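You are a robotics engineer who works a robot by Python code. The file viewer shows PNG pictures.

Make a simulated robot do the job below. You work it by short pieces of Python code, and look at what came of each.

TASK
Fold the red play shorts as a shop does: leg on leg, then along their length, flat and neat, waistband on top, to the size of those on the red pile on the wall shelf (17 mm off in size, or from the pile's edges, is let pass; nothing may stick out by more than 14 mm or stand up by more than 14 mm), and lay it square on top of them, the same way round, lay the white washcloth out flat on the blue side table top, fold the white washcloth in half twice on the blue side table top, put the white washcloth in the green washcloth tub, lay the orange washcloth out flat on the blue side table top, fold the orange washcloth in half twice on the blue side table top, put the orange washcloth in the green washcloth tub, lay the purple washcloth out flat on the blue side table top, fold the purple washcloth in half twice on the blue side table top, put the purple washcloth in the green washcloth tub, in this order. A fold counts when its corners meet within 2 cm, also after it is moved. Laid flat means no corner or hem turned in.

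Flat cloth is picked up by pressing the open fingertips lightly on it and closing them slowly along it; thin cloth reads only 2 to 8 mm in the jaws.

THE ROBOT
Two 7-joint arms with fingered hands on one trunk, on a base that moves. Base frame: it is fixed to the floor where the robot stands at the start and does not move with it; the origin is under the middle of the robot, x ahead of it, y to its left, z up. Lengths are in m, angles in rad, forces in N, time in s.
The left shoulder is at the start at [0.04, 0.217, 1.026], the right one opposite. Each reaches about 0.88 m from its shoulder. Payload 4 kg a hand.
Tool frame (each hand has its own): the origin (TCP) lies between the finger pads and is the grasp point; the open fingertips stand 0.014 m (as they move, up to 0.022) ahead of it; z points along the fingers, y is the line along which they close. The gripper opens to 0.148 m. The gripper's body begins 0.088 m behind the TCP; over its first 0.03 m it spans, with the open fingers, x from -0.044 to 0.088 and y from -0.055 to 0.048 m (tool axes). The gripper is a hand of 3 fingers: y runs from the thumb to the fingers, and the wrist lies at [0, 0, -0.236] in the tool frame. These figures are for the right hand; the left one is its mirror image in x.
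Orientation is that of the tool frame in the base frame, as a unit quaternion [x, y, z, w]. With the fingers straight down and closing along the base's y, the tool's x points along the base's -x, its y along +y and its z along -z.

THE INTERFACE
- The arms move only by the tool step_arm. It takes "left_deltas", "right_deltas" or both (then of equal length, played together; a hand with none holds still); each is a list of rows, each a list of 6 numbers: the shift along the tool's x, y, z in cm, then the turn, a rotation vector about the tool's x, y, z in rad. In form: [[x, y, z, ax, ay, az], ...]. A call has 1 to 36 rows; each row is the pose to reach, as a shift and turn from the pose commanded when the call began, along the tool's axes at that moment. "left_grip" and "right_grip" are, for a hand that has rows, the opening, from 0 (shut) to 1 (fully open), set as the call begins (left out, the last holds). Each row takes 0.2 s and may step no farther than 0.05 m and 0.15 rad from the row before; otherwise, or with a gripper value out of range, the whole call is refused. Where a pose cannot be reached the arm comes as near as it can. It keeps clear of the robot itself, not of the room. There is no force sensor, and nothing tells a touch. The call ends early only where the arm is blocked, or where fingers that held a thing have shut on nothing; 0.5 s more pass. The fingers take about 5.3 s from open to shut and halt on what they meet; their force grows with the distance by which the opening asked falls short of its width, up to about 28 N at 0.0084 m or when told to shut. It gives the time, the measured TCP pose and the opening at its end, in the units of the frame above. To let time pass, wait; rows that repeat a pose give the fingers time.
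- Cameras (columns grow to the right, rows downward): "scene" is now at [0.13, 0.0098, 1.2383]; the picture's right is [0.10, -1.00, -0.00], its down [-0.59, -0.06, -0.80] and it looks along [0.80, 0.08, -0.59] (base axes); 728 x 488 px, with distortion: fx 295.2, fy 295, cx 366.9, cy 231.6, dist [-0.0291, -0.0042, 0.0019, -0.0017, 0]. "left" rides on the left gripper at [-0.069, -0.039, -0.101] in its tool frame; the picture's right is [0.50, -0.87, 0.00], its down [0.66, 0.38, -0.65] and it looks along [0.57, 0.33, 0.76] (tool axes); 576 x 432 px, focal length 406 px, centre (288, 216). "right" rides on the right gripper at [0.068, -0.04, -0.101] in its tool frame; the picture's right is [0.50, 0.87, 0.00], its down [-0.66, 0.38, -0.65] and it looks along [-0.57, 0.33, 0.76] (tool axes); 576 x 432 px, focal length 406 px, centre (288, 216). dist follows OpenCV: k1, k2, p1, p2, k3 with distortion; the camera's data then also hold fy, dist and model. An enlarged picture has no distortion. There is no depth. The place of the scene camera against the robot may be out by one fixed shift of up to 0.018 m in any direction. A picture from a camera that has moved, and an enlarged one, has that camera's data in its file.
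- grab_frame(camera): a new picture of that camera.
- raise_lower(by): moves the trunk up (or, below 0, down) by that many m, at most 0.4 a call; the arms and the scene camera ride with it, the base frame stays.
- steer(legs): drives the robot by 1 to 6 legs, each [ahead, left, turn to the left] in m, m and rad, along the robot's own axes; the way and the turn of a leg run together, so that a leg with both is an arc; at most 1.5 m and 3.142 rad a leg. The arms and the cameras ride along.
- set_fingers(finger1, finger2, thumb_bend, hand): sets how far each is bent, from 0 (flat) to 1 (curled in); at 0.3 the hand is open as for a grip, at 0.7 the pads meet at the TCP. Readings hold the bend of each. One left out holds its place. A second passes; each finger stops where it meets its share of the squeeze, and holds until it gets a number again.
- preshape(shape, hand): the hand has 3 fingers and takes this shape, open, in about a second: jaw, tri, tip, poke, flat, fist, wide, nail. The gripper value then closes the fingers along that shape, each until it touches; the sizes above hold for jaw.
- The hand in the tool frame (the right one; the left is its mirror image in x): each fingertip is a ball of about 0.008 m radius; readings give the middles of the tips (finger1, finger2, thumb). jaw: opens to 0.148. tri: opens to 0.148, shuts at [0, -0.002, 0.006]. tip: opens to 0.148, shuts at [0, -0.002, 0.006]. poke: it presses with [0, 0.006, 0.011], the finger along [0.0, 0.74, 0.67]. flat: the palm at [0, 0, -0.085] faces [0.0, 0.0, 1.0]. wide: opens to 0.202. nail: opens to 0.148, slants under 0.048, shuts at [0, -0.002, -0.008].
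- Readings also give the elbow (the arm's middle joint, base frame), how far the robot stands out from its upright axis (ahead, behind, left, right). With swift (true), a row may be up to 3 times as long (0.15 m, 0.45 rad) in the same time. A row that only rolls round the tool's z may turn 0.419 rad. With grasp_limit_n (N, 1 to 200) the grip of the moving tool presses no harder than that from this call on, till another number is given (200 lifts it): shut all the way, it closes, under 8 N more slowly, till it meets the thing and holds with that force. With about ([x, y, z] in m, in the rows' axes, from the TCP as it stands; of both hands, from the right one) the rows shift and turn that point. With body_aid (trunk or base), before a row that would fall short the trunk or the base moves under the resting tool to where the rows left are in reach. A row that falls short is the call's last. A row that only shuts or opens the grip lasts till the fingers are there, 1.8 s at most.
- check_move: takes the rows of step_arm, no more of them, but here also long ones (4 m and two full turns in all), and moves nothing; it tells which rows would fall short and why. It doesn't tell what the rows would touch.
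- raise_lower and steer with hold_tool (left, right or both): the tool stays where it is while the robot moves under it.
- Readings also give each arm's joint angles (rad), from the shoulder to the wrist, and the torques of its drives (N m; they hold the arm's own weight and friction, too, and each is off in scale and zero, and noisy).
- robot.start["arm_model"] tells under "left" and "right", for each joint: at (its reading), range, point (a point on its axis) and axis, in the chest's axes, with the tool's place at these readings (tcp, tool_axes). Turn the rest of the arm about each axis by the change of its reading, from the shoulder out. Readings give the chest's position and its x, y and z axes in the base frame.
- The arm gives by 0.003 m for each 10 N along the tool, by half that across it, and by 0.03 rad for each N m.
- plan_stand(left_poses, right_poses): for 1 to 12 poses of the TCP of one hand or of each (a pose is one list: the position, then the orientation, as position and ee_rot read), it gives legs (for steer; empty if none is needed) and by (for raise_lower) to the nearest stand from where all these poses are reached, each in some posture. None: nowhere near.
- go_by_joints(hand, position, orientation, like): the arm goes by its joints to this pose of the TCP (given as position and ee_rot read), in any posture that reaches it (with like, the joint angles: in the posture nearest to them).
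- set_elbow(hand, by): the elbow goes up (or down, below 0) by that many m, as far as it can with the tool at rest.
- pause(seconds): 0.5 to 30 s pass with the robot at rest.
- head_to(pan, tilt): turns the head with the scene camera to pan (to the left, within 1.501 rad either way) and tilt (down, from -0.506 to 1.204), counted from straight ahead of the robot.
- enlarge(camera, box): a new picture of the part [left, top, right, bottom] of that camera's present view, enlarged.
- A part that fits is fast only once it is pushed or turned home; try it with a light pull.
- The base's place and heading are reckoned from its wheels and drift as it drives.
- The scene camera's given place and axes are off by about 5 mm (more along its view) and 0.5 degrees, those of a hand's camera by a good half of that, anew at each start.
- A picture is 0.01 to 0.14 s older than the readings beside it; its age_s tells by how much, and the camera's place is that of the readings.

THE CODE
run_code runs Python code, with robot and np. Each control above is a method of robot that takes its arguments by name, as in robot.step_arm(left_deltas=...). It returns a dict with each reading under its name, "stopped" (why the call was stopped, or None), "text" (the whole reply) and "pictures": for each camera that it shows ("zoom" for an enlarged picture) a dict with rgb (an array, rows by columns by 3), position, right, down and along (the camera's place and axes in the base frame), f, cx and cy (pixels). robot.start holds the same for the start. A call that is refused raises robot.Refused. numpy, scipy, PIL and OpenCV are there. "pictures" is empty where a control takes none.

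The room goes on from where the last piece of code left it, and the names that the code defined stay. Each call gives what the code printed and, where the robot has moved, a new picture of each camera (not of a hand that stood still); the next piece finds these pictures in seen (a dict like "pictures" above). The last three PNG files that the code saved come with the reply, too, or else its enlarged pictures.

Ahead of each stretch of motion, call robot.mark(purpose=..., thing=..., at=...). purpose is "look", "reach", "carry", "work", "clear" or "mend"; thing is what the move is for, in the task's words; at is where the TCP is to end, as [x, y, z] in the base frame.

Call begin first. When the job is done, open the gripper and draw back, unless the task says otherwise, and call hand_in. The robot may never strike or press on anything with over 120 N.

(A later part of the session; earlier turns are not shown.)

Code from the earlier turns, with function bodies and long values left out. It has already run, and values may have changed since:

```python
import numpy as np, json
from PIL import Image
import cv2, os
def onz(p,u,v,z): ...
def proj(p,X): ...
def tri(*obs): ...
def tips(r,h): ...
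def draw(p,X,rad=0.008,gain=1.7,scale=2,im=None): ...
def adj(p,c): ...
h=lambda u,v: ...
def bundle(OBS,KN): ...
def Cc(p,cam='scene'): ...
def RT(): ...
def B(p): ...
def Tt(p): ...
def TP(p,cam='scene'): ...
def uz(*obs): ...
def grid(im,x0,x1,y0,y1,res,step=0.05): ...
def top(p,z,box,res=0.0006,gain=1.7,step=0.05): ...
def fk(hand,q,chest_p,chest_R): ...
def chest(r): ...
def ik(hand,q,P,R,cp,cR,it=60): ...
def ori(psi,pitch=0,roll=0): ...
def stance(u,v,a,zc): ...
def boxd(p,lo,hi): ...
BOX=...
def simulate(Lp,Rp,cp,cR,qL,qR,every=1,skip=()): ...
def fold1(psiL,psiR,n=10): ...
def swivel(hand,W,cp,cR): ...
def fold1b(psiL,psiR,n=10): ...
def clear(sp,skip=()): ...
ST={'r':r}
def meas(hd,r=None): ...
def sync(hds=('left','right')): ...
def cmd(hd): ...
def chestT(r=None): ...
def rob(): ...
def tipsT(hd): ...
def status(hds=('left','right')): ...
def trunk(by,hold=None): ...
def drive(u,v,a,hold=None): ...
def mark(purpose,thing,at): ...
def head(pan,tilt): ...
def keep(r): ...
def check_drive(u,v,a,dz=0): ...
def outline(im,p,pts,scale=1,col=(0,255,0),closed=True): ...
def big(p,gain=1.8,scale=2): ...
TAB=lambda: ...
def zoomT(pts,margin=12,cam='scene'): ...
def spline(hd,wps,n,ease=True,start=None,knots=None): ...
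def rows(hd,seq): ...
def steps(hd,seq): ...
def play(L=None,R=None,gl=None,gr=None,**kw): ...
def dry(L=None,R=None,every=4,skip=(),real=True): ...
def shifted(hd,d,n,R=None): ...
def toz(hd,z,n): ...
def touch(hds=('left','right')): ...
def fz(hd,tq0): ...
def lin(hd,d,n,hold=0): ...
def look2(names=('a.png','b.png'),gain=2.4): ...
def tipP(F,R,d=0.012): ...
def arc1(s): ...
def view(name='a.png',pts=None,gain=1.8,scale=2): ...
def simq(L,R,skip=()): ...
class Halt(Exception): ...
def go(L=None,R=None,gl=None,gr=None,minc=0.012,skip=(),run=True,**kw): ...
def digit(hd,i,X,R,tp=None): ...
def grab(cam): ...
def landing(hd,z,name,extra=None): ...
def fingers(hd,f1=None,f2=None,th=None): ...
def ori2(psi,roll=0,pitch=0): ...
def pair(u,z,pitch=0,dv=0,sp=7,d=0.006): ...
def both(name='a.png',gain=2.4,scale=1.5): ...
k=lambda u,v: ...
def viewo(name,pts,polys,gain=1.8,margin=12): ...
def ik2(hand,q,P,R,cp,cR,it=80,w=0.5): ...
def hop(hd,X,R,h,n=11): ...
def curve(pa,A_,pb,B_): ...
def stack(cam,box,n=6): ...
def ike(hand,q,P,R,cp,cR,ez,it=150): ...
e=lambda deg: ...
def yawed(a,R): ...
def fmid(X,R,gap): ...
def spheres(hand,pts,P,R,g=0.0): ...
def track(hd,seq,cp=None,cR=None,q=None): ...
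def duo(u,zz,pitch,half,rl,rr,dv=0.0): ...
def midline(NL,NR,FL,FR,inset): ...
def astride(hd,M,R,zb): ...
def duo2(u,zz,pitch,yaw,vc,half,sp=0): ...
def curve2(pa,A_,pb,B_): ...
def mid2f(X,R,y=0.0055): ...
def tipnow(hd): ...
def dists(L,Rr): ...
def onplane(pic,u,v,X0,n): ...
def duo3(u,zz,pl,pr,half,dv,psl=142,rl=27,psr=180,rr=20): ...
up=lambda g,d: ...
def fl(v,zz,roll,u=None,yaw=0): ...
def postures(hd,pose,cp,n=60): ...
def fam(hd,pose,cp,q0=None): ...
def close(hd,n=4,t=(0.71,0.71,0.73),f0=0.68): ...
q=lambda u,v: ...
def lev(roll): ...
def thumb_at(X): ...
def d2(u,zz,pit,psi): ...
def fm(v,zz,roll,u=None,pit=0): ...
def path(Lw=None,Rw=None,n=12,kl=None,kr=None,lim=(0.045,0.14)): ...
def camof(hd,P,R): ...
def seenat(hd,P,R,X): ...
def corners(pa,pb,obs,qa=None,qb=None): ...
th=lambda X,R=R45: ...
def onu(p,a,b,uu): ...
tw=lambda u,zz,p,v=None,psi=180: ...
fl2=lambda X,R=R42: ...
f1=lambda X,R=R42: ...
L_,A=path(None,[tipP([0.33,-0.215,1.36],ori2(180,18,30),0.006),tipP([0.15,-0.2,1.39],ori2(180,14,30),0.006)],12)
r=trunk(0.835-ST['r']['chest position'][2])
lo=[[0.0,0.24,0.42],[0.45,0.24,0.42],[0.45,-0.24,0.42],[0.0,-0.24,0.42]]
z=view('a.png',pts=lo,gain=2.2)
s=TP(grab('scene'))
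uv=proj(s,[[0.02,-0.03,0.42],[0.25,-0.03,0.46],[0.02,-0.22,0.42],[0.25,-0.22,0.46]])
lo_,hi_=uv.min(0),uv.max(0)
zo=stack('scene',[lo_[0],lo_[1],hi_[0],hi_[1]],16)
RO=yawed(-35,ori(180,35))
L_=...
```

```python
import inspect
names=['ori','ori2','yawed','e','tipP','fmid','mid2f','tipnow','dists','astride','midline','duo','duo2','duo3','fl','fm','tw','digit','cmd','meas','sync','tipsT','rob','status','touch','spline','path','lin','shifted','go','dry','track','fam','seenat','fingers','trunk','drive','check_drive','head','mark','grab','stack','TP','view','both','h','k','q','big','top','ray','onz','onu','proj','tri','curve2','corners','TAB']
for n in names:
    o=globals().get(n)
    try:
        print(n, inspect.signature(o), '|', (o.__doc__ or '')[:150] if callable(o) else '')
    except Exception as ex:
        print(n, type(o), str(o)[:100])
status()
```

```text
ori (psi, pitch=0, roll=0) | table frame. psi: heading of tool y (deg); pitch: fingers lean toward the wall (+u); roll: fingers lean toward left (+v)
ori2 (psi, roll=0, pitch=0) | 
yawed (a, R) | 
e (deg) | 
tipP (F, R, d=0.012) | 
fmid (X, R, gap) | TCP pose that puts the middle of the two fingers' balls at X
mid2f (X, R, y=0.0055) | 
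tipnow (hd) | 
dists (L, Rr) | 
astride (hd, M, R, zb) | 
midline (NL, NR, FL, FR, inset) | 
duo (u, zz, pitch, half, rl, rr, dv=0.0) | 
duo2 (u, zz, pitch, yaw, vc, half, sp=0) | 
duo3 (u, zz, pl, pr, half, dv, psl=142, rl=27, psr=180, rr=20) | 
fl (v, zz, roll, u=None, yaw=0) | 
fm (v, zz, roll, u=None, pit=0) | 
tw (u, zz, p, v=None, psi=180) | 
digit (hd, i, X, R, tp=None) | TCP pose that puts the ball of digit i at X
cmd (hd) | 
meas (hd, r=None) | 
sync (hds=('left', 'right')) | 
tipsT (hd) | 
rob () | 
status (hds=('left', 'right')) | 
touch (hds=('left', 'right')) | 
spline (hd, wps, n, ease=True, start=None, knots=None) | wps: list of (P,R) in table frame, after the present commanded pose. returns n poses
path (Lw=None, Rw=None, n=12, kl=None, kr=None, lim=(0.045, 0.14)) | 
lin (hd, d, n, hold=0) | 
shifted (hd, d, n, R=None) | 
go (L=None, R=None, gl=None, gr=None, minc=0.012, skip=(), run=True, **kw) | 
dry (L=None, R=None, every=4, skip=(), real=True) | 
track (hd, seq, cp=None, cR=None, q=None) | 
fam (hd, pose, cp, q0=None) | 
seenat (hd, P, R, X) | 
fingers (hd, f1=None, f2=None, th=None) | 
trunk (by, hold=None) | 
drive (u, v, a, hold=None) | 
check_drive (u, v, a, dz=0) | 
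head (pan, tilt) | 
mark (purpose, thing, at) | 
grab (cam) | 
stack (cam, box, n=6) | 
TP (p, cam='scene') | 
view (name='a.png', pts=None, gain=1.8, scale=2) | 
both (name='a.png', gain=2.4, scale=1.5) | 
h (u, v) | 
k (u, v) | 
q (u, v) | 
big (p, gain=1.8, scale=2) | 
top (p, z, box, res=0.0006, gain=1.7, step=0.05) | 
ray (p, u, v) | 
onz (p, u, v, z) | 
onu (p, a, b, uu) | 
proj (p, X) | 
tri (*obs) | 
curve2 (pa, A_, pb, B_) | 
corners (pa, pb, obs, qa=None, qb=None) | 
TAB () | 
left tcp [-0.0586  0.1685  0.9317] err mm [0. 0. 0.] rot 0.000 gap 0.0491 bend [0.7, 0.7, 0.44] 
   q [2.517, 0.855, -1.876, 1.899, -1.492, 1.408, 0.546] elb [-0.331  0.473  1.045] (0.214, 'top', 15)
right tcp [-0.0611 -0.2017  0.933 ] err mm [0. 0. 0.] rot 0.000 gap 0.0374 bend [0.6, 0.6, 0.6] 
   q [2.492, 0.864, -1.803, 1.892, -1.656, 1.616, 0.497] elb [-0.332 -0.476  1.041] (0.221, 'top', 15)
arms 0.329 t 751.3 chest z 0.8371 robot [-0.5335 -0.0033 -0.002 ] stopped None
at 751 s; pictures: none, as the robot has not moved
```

```python
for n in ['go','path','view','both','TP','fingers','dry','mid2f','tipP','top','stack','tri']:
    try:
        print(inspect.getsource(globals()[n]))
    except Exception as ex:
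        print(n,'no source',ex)
p=grab('scene')
print(type(p), list(p.keys()) if isinstance(p,dict) else '')
from PIL import Image
Image.fromarray(np.clip(p['rgb'].astype(float)*1.5,0,255).astype(np.uint8)).resize((1456,976),Image.LANCZOS).save('a.png')
```

```text
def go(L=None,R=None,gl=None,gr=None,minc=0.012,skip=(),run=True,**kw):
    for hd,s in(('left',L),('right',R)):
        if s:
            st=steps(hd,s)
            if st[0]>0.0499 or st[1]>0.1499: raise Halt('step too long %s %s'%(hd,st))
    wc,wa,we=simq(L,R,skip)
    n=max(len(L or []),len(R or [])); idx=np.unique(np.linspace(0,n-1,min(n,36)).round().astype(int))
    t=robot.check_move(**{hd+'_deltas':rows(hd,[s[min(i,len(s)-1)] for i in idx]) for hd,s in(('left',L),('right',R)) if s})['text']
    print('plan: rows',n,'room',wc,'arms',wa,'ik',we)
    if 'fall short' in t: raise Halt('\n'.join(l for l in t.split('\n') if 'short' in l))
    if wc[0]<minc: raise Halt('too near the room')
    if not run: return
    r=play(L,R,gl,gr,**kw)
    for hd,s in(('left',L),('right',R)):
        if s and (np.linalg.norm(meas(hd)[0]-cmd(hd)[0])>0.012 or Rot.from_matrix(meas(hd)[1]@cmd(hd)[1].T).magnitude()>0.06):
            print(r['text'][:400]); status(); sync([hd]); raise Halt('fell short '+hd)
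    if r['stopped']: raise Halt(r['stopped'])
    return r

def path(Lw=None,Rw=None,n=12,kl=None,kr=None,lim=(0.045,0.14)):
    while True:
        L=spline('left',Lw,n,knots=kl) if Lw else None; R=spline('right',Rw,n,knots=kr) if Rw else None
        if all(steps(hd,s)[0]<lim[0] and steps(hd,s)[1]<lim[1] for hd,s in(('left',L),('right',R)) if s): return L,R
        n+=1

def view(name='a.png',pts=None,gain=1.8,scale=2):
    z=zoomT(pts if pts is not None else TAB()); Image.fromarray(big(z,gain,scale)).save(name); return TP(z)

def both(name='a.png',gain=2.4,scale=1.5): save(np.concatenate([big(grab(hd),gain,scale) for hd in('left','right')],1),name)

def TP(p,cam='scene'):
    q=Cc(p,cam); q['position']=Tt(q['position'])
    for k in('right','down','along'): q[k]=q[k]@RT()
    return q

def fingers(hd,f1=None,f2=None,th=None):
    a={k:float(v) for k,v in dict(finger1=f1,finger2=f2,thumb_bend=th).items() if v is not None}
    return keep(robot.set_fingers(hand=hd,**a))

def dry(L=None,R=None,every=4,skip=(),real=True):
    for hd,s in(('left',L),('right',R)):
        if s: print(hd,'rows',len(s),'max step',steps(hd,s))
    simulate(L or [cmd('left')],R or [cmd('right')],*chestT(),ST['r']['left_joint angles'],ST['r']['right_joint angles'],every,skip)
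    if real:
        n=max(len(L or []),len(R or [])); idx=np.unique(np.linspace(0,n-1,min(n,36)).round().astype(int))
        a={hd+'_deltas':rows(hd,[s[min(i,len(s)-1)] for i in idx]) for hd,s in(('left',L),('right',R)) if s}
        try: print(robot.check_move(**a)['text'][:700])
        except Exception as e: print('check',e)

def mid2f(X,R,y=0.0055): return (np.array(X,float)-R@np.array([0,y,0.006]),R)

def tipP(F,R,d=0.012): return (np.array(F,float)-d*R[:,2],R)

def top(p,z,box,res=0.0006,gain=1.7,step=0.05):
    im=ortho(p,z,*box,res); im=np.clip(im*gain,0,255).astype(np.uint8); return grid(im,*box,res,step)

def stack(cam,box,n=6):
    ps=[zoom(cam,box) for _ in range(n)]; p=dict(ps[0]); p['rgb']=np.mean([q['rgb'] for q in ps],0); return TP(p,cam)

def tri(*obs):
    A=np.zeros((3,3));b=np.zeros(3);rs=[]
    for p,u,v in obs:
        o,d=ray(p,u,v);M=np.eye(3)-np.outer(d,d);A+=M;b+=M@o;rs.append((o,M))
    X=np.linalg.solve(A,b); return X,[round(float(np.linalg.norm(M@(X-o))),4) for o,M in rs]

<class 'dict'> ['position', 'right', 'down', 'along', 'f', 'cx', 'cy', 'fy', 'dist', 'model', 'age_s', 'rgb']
at 751 s; pictures: a.png
```

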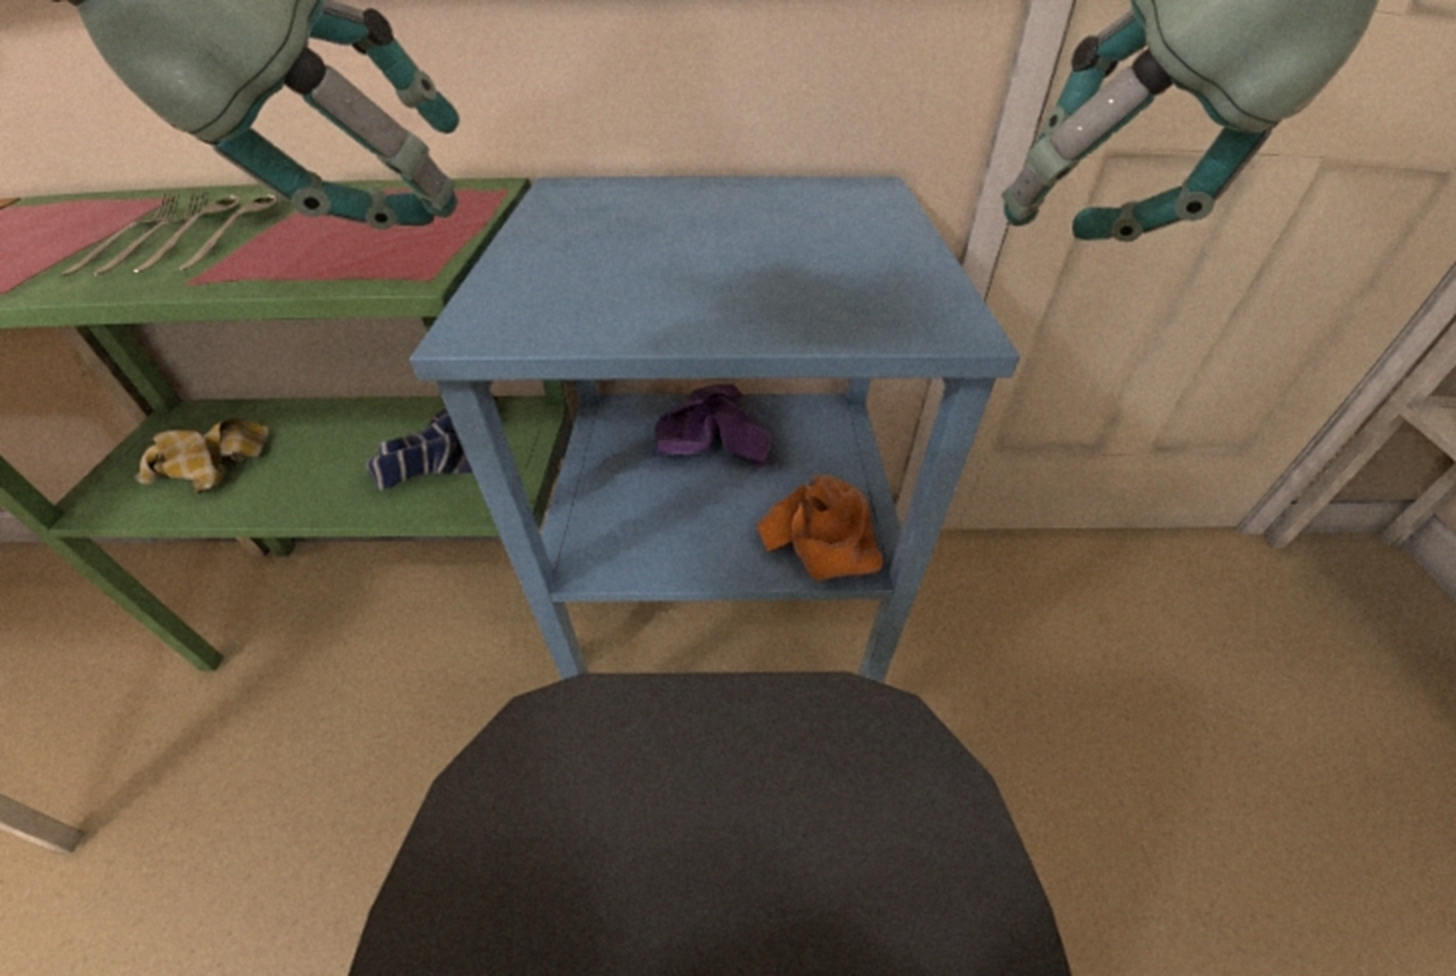

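```python
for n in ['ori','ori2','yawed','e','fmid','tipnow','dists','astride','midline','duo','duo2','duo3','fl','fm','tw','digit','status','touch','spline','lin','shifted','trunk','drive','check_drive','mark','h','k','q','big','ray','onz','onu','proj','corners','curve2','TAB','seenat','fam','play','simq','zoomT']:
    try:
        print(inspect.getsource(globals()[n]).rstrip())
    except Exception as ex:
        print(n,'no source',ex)
print(BOX)
pz=stack('scene',[365,228,455,298],8)
Image.fromarray(big(pz,2.2,2)).save('a.png')
```

```text
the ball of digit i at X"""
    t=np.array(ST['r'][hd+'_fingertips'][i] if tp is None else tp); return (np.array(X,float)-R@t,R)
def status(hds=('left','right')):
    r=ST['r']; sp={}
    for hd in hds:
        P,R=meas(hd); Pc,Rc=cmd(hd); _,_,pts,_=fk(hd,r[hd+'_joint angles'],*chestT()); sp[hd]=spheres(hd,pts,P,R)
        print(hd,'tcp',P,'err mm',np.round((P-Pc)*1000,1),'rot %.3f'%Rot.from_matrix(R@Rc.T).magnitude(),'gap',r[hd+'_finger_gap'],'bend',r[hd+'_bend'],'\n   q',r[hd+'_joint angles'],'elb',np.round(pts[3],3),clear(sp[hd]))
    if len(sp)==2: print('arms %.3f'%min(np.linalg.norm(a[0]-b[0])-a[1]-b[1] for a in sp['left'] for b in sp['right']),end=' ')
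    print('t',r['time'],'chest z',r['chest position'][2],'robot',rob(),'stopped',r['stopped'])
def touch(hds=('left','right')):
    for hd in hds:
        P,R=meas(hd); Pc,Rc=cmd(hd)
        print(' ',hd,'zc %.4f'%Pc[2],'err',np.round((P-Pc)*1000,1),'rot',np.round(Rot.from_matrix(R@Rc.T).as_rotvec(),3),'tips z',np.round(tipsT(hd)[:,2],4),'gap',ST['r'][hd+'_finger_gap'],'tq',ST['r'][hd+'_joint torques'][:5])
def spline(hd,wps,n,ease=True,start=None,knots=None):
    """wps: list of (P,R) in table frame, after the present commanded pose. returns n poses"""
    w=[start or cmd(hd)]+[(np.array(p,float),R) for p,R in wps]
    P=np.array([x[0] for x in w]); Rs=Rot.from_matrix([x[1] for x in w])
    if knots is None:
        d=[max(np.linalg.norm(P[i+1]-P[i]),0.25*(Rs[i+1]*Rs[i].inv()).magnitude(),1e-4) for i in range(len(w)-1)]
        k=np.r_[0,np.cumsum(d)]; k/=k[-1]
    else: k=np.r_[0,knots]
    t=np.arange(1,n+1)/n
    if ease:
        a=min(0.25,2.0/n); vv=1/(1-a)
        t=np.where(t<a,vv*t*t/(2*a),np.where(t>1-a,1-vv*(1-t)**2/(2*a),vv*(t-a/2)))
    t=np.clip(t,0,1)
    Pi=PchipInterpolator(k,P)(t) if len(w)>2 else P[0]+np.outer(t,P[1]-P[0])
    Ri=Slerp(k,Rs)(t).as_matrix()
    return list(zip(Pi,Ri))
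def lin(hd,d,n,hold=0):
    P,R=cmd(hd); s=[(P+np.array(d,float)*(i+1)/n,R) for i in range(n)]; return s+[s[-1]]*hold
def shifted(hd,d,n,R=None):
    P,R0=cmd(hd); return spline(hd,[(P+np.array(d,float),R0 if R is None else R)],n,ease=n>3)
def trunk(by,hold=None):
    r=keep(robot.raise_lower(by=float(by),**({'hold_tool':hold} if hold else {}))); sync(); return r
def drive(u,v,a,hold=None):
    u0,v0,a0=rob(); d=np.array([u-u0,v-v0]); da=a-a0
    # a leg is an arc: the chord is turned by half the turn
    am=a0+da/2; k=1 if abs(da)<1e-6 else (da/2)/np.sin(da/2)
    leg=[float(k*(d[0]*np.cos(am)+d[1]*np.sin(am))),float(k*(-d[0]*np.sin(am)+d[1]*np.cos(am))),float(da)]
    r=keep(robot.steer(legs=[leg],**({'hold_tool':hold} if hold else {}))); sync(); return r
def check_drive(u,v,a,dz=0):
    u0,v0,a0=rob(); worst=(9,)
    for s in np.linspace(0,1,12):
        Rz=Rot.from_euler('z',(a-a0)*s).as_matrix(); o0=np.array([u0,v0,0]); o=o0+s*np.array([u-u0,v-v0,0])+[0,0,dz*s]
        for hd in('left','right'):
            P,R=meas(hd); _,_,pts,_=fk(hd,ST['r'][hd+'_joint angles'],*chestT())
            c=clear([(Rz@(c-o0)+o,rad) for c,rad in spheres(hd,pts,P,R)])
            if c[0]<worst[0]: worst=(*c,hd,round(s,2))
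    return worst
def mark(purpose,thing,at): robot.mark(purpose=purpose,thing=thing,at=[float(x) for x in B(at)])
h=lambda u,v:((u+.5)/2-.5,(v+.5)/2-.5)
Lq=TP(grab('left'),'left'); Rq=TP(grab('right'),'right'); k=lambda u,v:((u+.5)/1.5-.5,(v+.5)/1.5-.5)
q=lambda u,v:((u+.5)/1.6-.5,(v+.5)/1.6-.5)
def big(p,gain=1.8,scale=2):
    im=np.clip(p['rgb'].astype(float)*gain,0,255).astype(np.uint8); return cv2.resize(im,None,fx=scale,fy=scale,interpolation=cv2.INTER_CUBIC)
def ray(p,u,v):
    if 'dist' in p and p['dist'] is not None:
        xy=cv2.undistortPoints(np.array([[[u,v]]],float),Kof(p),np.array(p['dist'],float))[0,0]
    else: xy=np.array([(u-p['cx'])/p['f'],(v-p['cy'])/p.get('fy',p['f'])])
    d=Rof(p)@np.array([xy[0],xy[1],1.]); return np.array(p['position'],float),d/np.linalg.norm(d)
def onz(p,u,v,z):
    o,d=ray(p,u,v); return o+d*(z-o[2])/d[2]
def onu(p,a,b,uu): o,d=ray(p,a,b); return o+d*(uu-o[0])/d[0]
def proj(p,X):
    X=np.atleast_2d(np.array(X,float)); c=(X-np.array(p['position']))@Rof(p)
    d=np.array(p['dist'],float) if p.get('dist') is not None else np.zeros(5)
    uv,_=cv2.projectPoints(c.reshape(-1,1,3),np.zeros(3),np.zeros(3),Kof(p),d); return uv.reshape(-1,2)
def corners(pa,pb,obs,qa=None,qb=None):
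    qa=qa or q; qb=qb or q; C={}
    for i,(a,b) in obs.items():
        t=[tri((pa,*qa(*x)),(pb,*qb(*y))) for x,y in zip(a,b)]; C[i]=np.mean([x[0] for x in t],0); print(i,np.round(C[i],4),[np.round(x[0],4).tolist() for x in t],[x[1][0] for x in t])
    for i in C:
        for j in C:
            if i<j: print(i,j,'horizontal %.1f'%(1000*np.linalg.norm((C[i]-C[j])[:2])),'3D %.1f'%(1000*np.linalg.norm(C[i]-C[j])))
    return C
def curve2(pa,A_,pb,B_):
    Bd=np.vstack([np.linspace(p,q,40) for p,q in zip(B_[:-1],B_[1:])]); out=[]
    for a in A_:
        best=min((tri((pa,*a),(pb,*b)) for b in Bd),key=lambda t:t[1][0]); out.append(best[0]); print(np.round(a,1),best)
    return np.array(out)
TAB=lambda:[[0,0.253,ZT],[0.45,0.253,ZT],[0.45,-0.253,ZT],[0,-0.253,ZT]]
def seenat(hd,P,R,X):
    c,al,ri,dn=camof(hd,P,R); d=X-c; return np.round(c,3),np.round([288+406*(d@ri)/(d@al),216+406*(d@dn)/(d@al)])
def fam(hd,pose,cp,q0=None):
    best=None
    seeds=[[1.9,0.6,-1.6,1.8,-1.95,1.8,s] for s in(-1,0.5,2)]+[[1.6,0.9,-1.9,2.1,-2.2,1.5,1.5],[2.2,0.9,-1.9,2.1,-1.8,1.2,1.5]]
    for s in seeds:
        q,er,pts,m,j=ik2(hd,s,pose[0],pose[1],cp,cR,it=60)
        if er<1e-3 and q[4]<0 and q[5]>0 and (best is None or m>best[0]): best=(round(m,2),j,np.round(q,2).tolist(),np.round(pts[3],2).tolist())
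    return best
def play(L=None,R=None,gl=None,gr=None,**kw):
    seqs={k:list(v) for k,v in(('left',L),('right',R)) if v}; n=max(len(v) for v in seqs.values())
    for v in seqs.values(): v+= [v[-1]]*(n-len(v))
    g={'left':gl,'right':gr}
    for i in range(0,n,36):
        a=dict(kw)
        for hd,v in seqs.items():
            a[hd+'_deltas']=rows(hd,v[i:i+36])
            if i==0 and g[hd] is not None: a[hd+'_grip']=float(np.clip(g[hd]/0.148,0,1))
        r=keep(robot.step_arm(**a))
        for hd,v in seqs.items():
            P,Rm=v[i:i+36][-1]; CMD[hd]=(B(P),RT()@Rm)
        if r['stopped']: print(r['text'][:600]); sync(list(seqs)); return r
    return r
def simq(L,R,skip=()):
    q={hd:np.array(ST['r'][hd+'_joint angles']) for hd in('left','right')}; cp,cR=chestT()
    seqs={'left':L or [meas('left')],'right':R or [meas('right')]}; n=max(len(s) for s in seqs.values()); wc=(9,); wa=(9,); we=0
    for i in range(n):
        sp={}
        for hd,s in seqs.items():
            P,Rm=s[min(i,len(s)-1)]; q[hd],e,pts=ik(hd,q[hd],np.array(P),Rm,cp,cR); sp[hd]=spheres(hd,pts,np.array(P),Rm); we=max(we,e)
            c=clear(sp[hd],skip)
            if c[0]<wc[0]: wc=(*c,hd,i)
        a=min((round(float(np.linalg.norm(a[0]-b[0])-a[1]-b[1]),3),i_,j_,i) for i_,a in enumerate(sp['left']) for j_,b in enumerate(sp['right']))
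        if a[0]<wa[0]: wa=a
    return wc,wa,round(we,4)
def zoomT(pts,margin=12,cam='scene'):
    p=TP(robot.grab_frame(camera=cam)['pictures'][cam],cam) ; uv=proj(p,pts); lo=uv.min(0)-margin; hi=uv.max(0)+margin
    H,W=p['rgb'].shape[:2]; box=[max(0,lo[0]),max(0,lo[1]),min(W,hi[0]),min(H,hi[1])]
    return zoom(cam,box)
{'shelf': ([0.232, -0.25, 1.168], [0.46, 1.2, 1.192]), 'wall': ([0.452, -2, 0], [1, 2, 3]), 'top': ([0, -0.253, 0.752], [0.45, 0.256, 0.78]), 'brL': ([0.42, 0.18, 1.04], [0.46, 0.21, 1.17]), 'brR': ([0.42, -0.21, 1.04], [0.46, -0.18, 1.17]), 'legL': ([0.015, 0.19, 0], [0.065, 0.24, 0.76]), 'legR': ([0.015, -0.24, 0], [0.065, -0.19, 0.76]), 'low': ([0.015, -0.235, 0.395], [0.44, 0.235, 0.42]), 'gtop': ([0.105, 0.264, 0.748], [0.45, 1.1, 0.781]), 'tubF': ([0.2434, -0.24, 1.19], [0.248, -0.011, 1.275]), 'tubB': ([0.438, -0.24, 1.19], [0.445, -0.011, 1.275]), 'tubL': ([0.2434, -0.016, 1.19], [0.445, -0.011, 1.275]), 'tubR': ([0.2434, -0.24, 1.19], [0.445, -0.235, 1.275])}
at 751 s; pictures: a.png
```

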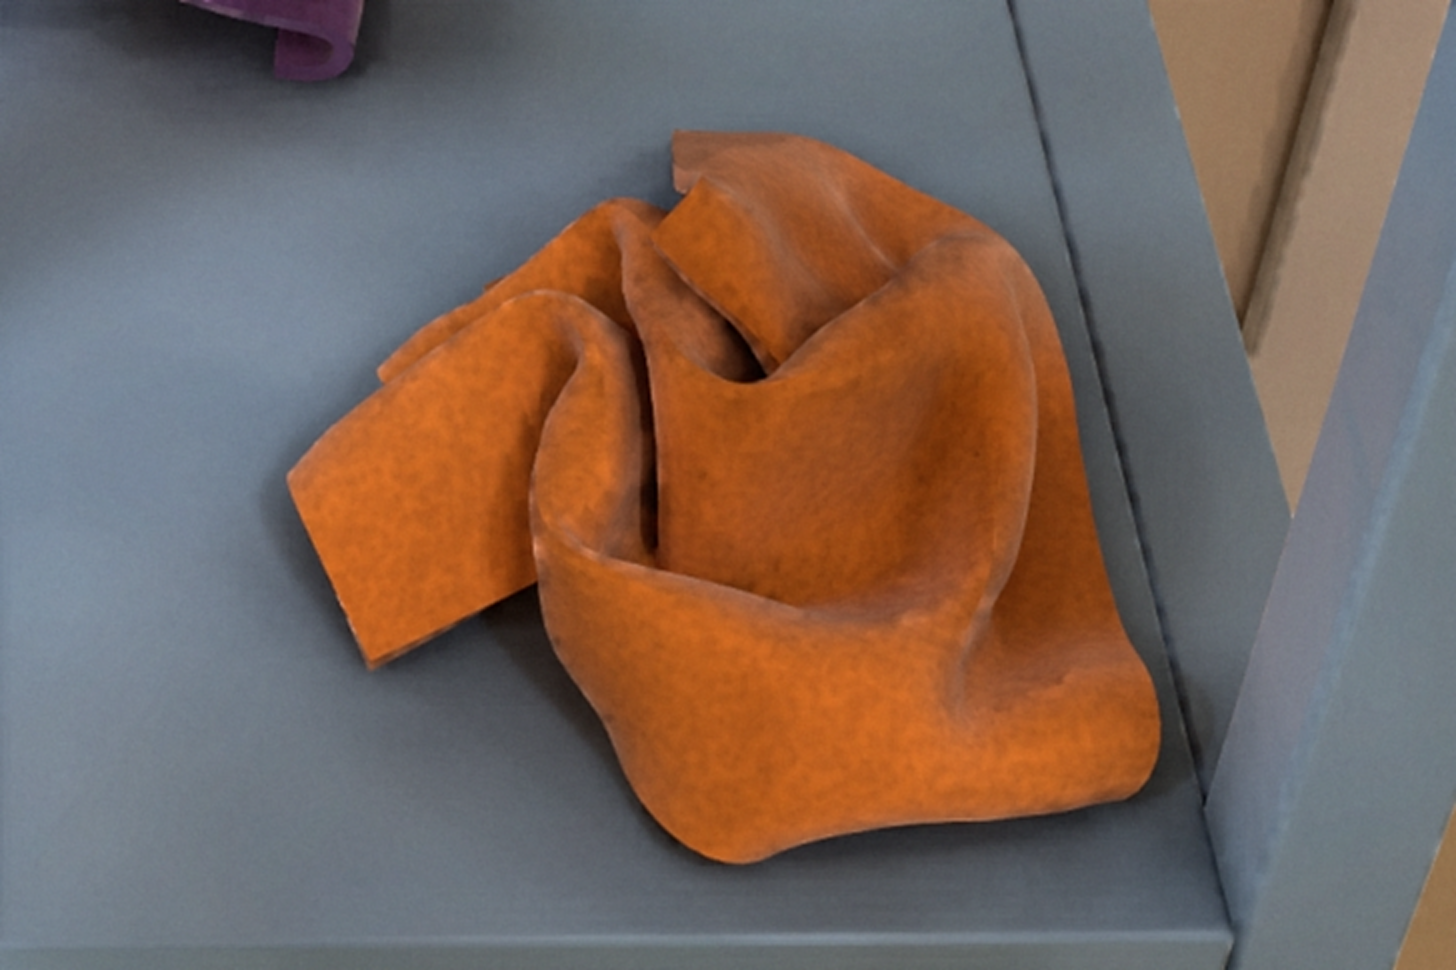

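```python
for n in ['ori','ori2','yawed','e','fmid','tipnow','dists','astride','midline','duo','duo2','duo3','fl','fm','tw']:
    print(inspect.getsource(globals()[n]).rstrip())
for pit in (35,40,45):
    RO=yawed(-35,ori(180,pit))
    Lw=[([-0.10,0.16,0.80],ori2(180,-15,35)),([-0.10,0.11,0.62],yawed(-15,ori(180,pit))),mid2f([-0.01,0.02,0.50],RO),mid2f([0.065,-0.04,0.48],RO)]
    L_,_=path(Lw,None,18)
    try: go(L_,None,run=False)
    except Halt as ex: print(ex)
    print(pit,seenat('left',*L_[-1],np.array([0.10,-0.07,0.43])))
```

```text
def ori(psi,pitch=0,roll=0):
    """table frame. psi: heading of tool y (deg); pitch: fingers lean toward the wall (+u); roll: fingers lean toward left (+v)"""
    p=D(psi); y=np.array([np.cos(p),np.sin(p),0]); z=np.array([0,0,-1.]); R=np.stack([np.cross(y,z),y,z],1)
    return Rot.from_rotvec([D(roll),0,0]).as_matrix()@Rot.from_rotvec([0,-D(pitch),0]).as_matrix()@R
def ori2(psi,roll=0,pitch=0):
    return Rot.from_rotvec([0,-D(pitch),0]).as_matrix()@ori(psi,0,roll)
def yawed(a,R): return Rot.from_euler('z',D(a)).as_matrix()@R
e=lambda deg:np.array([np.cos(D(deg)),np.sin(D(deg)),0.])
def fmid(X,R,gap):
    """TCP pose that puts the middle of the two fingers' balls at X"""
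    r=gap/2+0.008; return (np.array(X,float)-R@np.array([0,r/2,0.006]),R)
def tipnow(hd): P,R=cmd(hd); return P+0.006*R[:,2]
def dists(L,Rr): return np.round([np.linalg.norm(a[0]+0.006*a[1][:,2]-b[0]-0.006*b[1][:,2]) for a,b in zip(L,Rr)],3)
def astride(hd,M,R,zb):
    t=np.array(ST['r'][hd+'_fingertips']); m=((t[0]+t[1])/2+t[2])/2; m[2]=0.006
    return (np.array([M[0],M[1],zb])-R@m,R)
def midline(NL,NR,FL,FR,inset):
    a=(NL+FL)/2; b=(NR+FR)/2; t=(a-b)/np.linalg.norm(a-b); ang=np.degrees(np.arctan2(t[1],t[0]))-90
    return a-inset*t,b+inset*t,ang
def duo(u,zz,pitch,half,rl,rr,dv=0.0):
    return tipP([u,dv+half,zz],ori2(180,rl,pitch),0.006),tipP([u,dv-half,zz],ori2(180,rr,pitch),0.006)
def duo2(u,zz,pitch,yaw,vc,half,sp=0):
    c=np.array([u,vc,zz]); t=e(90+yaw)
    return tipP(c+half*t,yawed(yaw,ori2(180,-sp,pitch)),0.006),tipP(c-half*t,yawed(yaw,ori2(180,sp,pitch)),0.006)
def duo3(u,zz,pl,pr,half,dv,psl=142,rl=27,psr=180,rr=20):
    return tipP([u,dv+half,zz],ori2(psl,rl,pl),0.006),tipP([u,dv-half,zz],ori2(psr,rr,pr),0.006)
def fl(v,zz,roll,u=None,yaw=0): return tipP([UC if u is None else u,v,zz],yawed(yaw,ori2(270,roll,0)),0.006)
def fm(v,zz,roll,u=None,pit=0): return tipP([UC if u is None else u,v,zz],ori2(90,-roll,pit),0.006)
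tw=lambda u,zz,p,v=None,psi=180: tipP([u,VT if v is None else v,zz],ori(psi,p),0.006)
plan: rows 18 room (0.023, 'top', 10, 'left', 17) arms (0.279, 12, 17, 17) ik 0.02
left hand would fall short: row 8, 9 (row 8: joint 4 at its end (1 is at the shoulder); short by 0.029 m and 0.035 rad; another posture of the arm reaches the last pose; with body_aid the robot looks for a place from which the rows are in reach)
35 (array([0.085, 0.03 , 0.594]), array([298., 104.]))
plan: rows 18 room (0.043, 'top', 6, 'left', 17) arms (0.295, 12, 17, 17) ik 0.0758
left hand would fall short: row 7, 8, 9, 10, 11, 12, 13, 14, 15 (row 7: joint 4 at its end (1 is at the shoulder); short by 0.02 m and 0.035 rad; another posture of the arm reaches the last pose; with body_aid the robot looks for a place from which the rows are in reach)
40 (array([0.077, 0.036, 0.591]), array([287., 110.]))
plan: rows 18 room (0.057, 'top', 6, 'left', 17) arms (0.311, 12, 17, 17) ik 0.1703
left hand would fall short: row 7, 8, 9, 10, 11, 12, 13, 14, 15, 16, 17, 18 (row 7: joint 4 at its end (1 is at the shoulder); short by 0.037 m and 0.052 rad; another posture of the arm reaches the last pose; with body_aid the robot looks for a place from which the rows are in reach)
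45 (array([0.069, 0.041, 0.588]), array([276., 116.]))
at 751 s; pictures: scene
```

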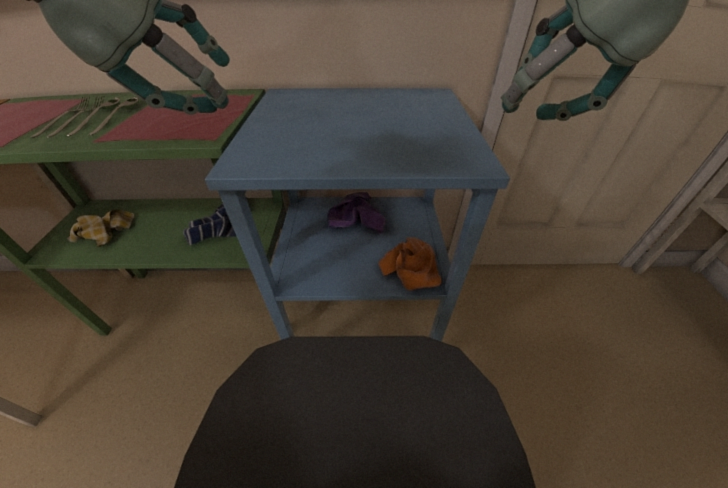

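```python
for pit in (38,42):
    RO=yawed(-35,ori(180,pit))
    Lw=[([-0.07,0.16,0.80],ori2(180,-12,28)),([-0.06,0.11,0.64],yawed(-12,ori(180,28))),mid2f([0.0,0.025,0.515],yawed(-28,ori(180,34))),mid2f([0.065,-0.04,0.478],RO)]
    L_,_=path(Lw,None,18)
    try: go(L_,None,run=False)
    except Halt as ex: print(ex)
    print(pit,seenat('left',*L_[-1],np.array([0.10,-0.07,0.43])))
    Pp=mid2f([0.114,-0.077,0.43],RO)
    L2=L_+spline('left',[Pp],6,start=L_[-1])
    try: go(L2,None,run=False,minc=-1)
    except Halt as ex: print(ex)
    print(simq(L2,None,('low',)))
```

```text
plan: rows 18 room (0.031, 'top', 9, 'left', 17) arms (0.287, 12, 17, 9) ik 0.0001
38 (array([0.08 , 0.033, 0.59 ]), array([294., 108.]))
plan: rows 24 room (0.025, 'top', 8, 'left', 20) arms (0.287, 12, 17, 9) ik 0.0001
((0.025, 'top', 8, 'left', 20), (0.287, 12, 17, 9), np.float64(0.0001))
plan: rows 18 room (0.033, 'top', 18, 'left', 9) arms (0.287, 12, 17, 9) ik 0.0001
42 (array([0.073, 0.038, 0.588]), array([285., 112.]))
plan: rows 24 room (0.031, 'top', 6, 'left', 21) arms (0.287, 12, 17, 9) ik 0.0001
((0.031, 'top', 6, 'left', 21), (0.287, 12, 17, 9), np.float64(0.0001))
at 751 s; pictures: scene
```

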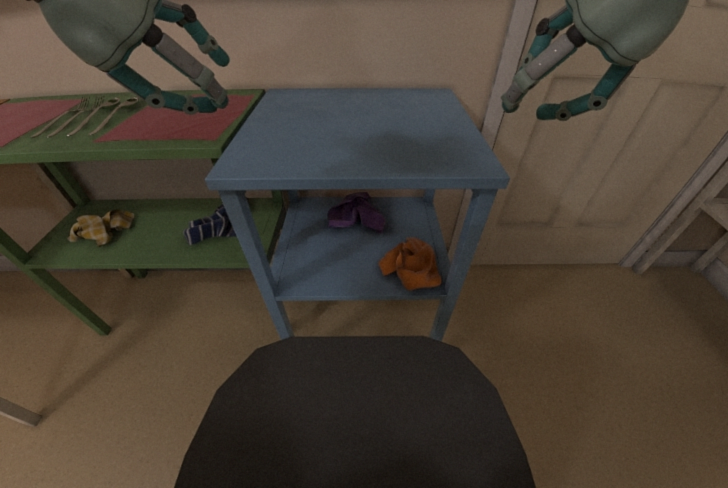

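```python
mark('reach','orange washcloth',[0.114,-0.077,0.43])
go(L_,None)
status(['left'])
Lq=TP(grab('left'),'left')
pz=stack('scene',[365,228,455,298],4)
Image.fromarray(big(Lq,2.4,2)).save('a.png')
print(tipsT('left'))
```

```text
plan: rows 18 room (0.033, 'top', 18, 'left', 9) arms (0.287, 12, 17, 9) ik 0.0001
left tcp [ 0.0646 -0.0392  0.4843] err mm [-0.4  0.9 -1.8] rot 0.001 gap 0.0491 bend [0.7, 0.7, 0.44] 
   q [1.555, 0.239, -2.147, 1.644, -2.761, 0.773, 1.276] elb [-0.131  0.277  0.815] (0.042, 'top', 6)
t 756.0 chest z 0.8364 robot [-0.5335 -0.0033 -0.002 ] stopped None
[[ 0.0708 -0.0335  0.4769]
 [ 0.0618 -0.0456  0.4779]
 [ 0.104  -0.0662  0.5198]]
at 756 s; pictures: scene, left, a.png
```

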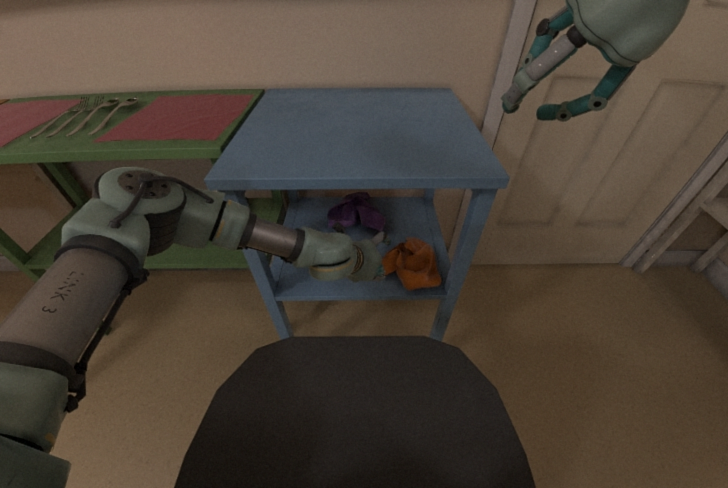

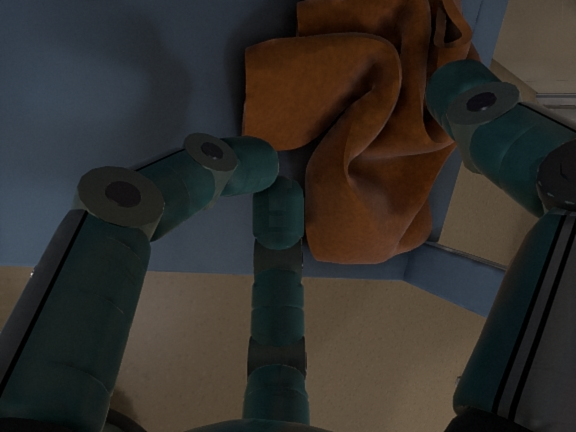

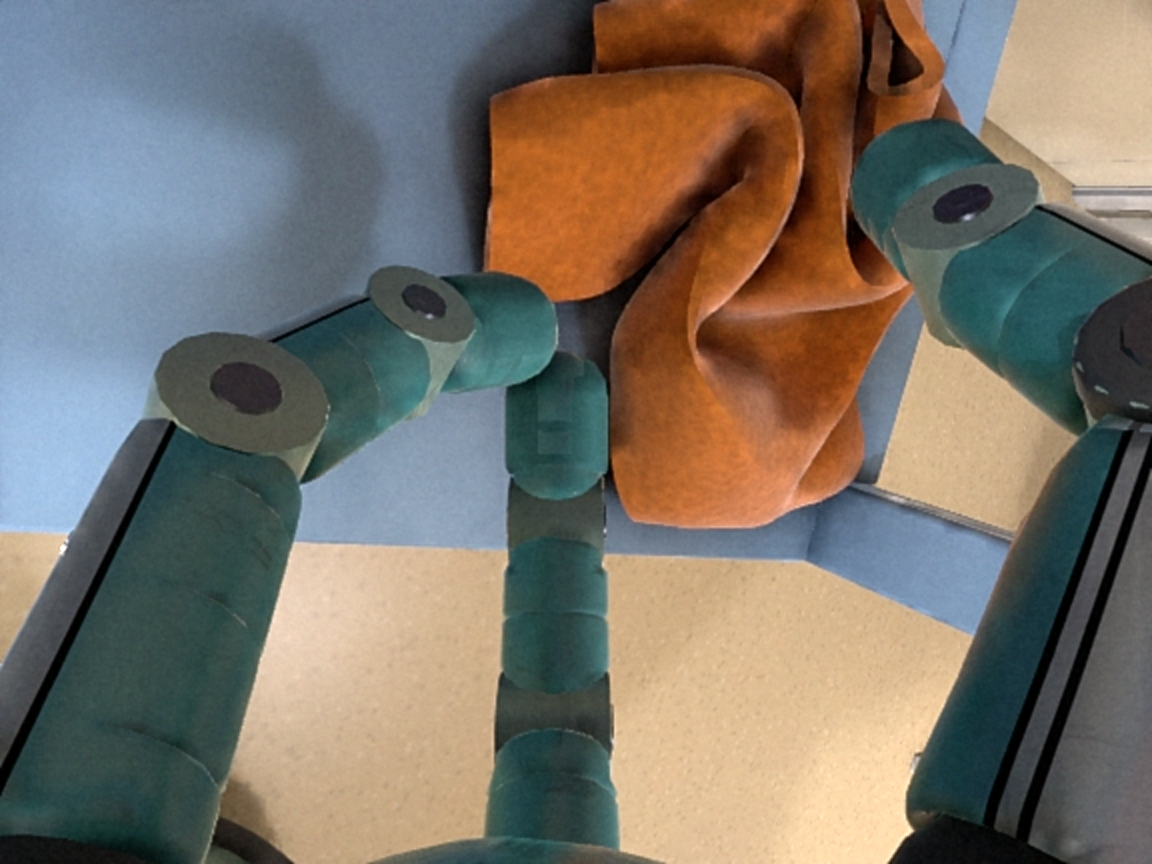

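```python
print('A',tri((pz,*h(290,478)),(Lq,*h(491,97))))
print('B',tri((pz,*h(380,372)),(Lq,*h(594,8))))
print('ridge',tri((pz,*h(545,292)),(Lq,*h(745,70))))
c=curve2(pz,[h(372,668),h(345,605),h(315,540)],Lq,[h(484,320),h(487,210),h(491,97)])
c=curve2(pz,[h(440,632),h(490,607),h(535,583)],Lq,[h(520,305),h(575,300),h(620,285),h(660,255),h(700,215)])
print('front of body',onz(Lq,*h(700,526),0.43),onz(Lq,*h(630,518),0.43))
print('shelf edge',onz(Lq,*h(400,545),0.42),onz(Lq,*h(700,556),0.42))
im=big(Lq,2.4,2)
for X in ([0.114,-0.077,0.428],[0.105,-0.072,0.428],[0.1,-0.068,0.428],[0.072,-0.061,0.424]):
    uv=proj(Lq,X)[0]*2; cv2.circle(im,(int(uv[0]),int(uv[1])),6,(0,255,0),2)
Image.fromarray(im).save('a.png')
```

```text
A (array([ 0.1193, -0.0475,  0.4237]), [0.0005, 0.0005])
B (array([ 0.1465, -0.0669,  0.4252]), [0.0007, 0.0007])
ridge (array([ 0.1435, -0.0979,  0.4487]), [0.0019, 0.0019])
[185.8 333.8] (array([ 0.076 , -0.0617,  0.4174]), [0.0, 0.0])
[172.2 302.2] (array([ 0.0893, -0.0569,  0.4202]), [0.0, 0.0])
[157.2 269.8] (array([ 0.1022, -0.0515,  0.4244]), [0.0, 0.0])
[219.8 315.8] (array([ 0.0798, -0.0747,  0.4236]), [0.0, 0.0])
[244.8 303.2] (array([ 0.084 , -0.0846,  0.426 ]), [0.0, 0.0])
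[267.2 291.2] (array([ 0.0891, -0.0936,  0.4267]), [0.0001, 0.0001])
front of body [ 0.0286 -0.1429  0.43  ] [ 0.0292 -0.1145  0.43  ]
shelf edge [ 0.015  -0.0528  0.42  ] [ 0.016  -0.1579  0.42  ]
at 756 s; pictures: a.png
```

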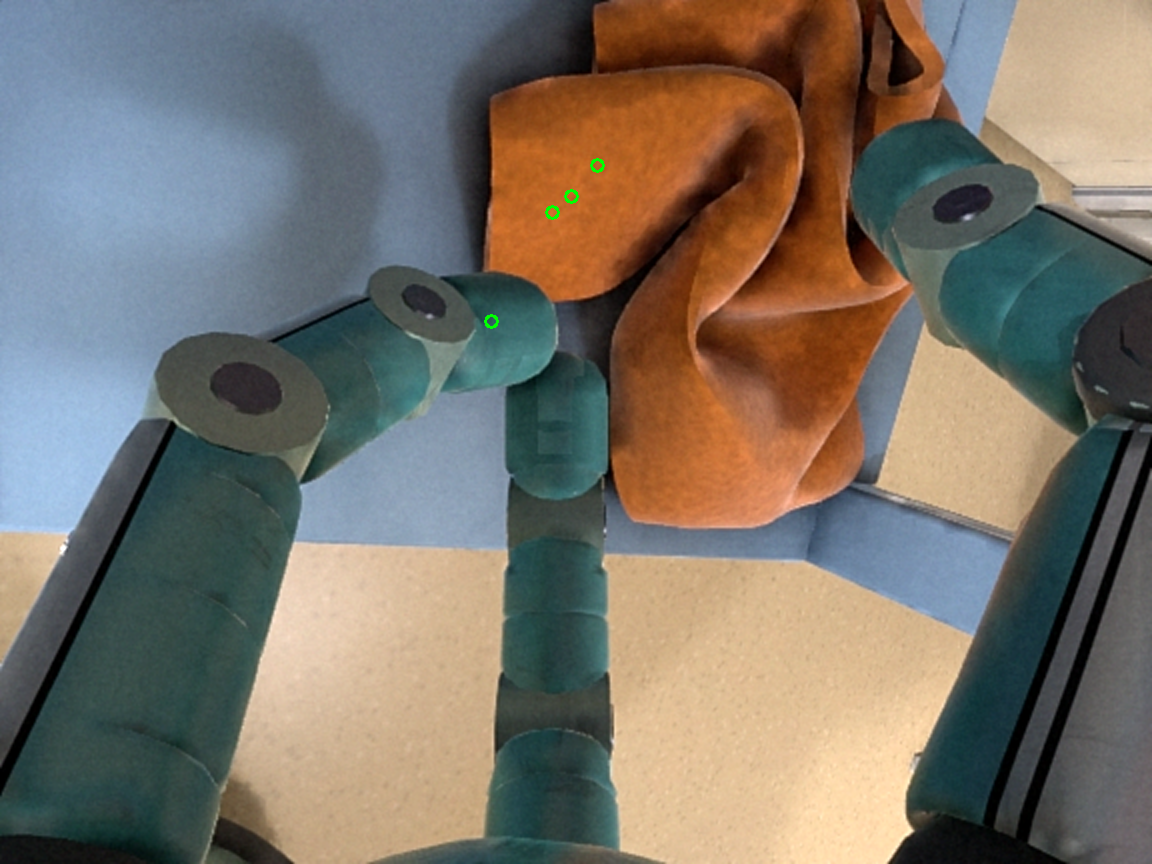

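```python
L_,_=path([mid2f([0.100,-0.066,0.452],RO),mid2f([0.110,-0.074,0.436],RO),mid2f([0.110,-0.074,0.429],RO)],None,7)
go(L_,None,skip=('low',))
touch(['left']); print(tipsT('left'))
Lq=TP(grab('left'),'left')
Image.fromarray(big(Lq,2.4,2)).save('a.png')
```

```text
plan: rows 7 room (0.029, 'top', 6, 'left', 4) arms (0.301, 12, 17, 1) ik 0.0001
  left zc 0.4371 err [-0.5  1.7  1.4] rot [-0.001 -0.003 -0.001] tips z [0.4347 0.4336 0.4742] gap 0.0462 tq [15.98, -0.36, 4.24, -0.97, 0.02]
[[ 0.1158 -0.0673  0.4347]
 [ 0.1078 -0.0783  0.4336]
 [ 0.1487 -0.0994  0.4742]]
at 758 s; pictures: scene, left, a.png
```

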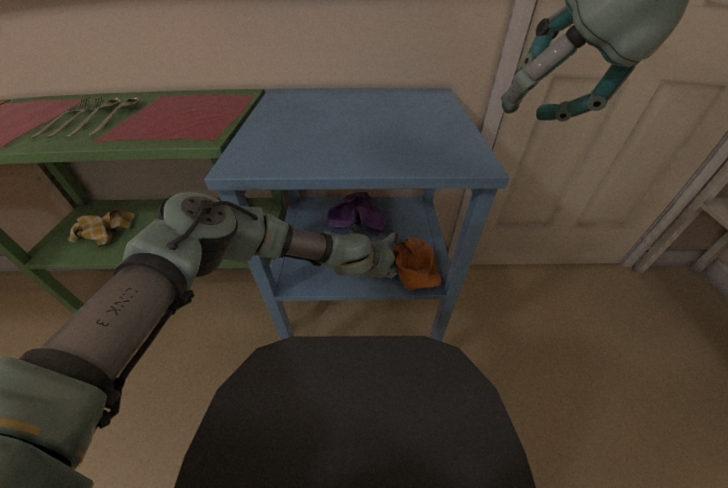

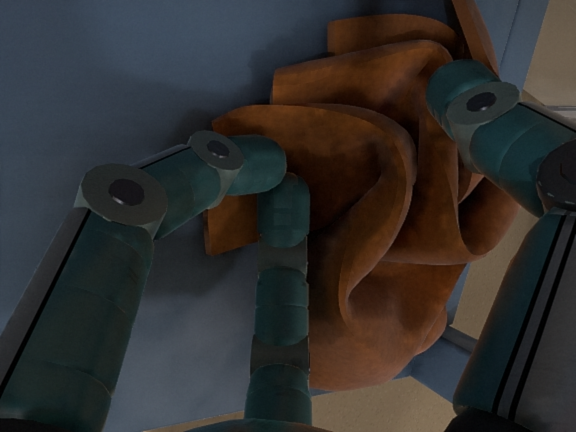

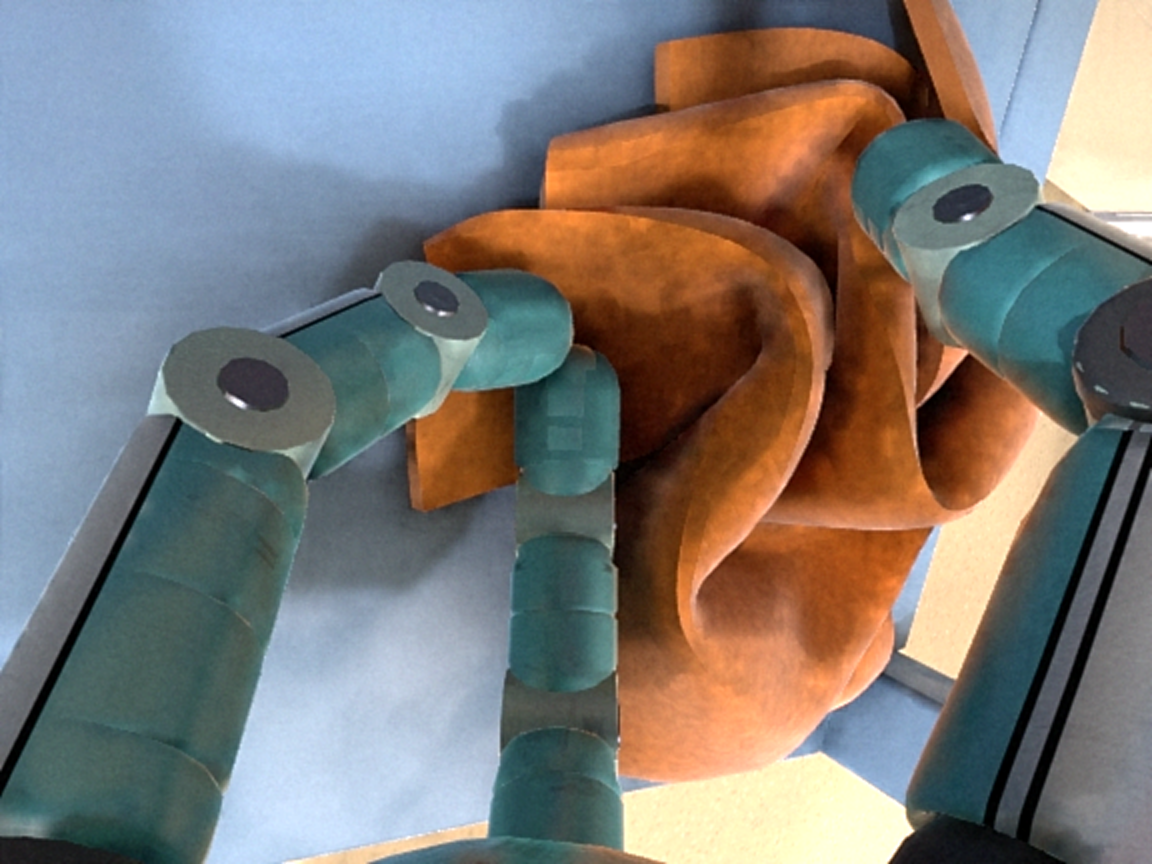

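```python
mark('work','orange washcloth',[0.022,0.03,0.43])
R1=yawed(-28,ori(180,42))
L_,_=path([mid2f([0.105,-0.04,0.4285],yawed(-33,ori(180,42))),mid2f([0.085,0.0,0.4285],R1)],None,9)
go(L_,None,skip=('low',))
touch(['left']); print(tipsT('left'))
Lq=TP(grab('left'),'left')
Image.fromarray(big(Lq,2.4,2)).save('a.png')
pz2=stack('scene',[335,215,465,305],4); Image.fromarray(big(pz2,2.2,1.5)).save('b.png')
```

```text
plan: rows 9 room (0.033, 'top', 6, 'left', 0) arms (0.324, 12, 17, 0) ik 0.0013
  left zc 0.4366 err [-0.2  0.4  1.1] rot [-0.002 -0.    -0.001] tips z [0.4341 0.4343 0.4733] gap 0.0453 tq [15.79, 0.85, 3.9, -0.01, 0.27]
[[ 0.0908  0.0045  0.4341]
 [ 0.0851 -0.0075  0.4343]
 [ 0.1271 -0.0216  0.4733]]
at 760 s; pictures: scene, left, a.png, b.png
```

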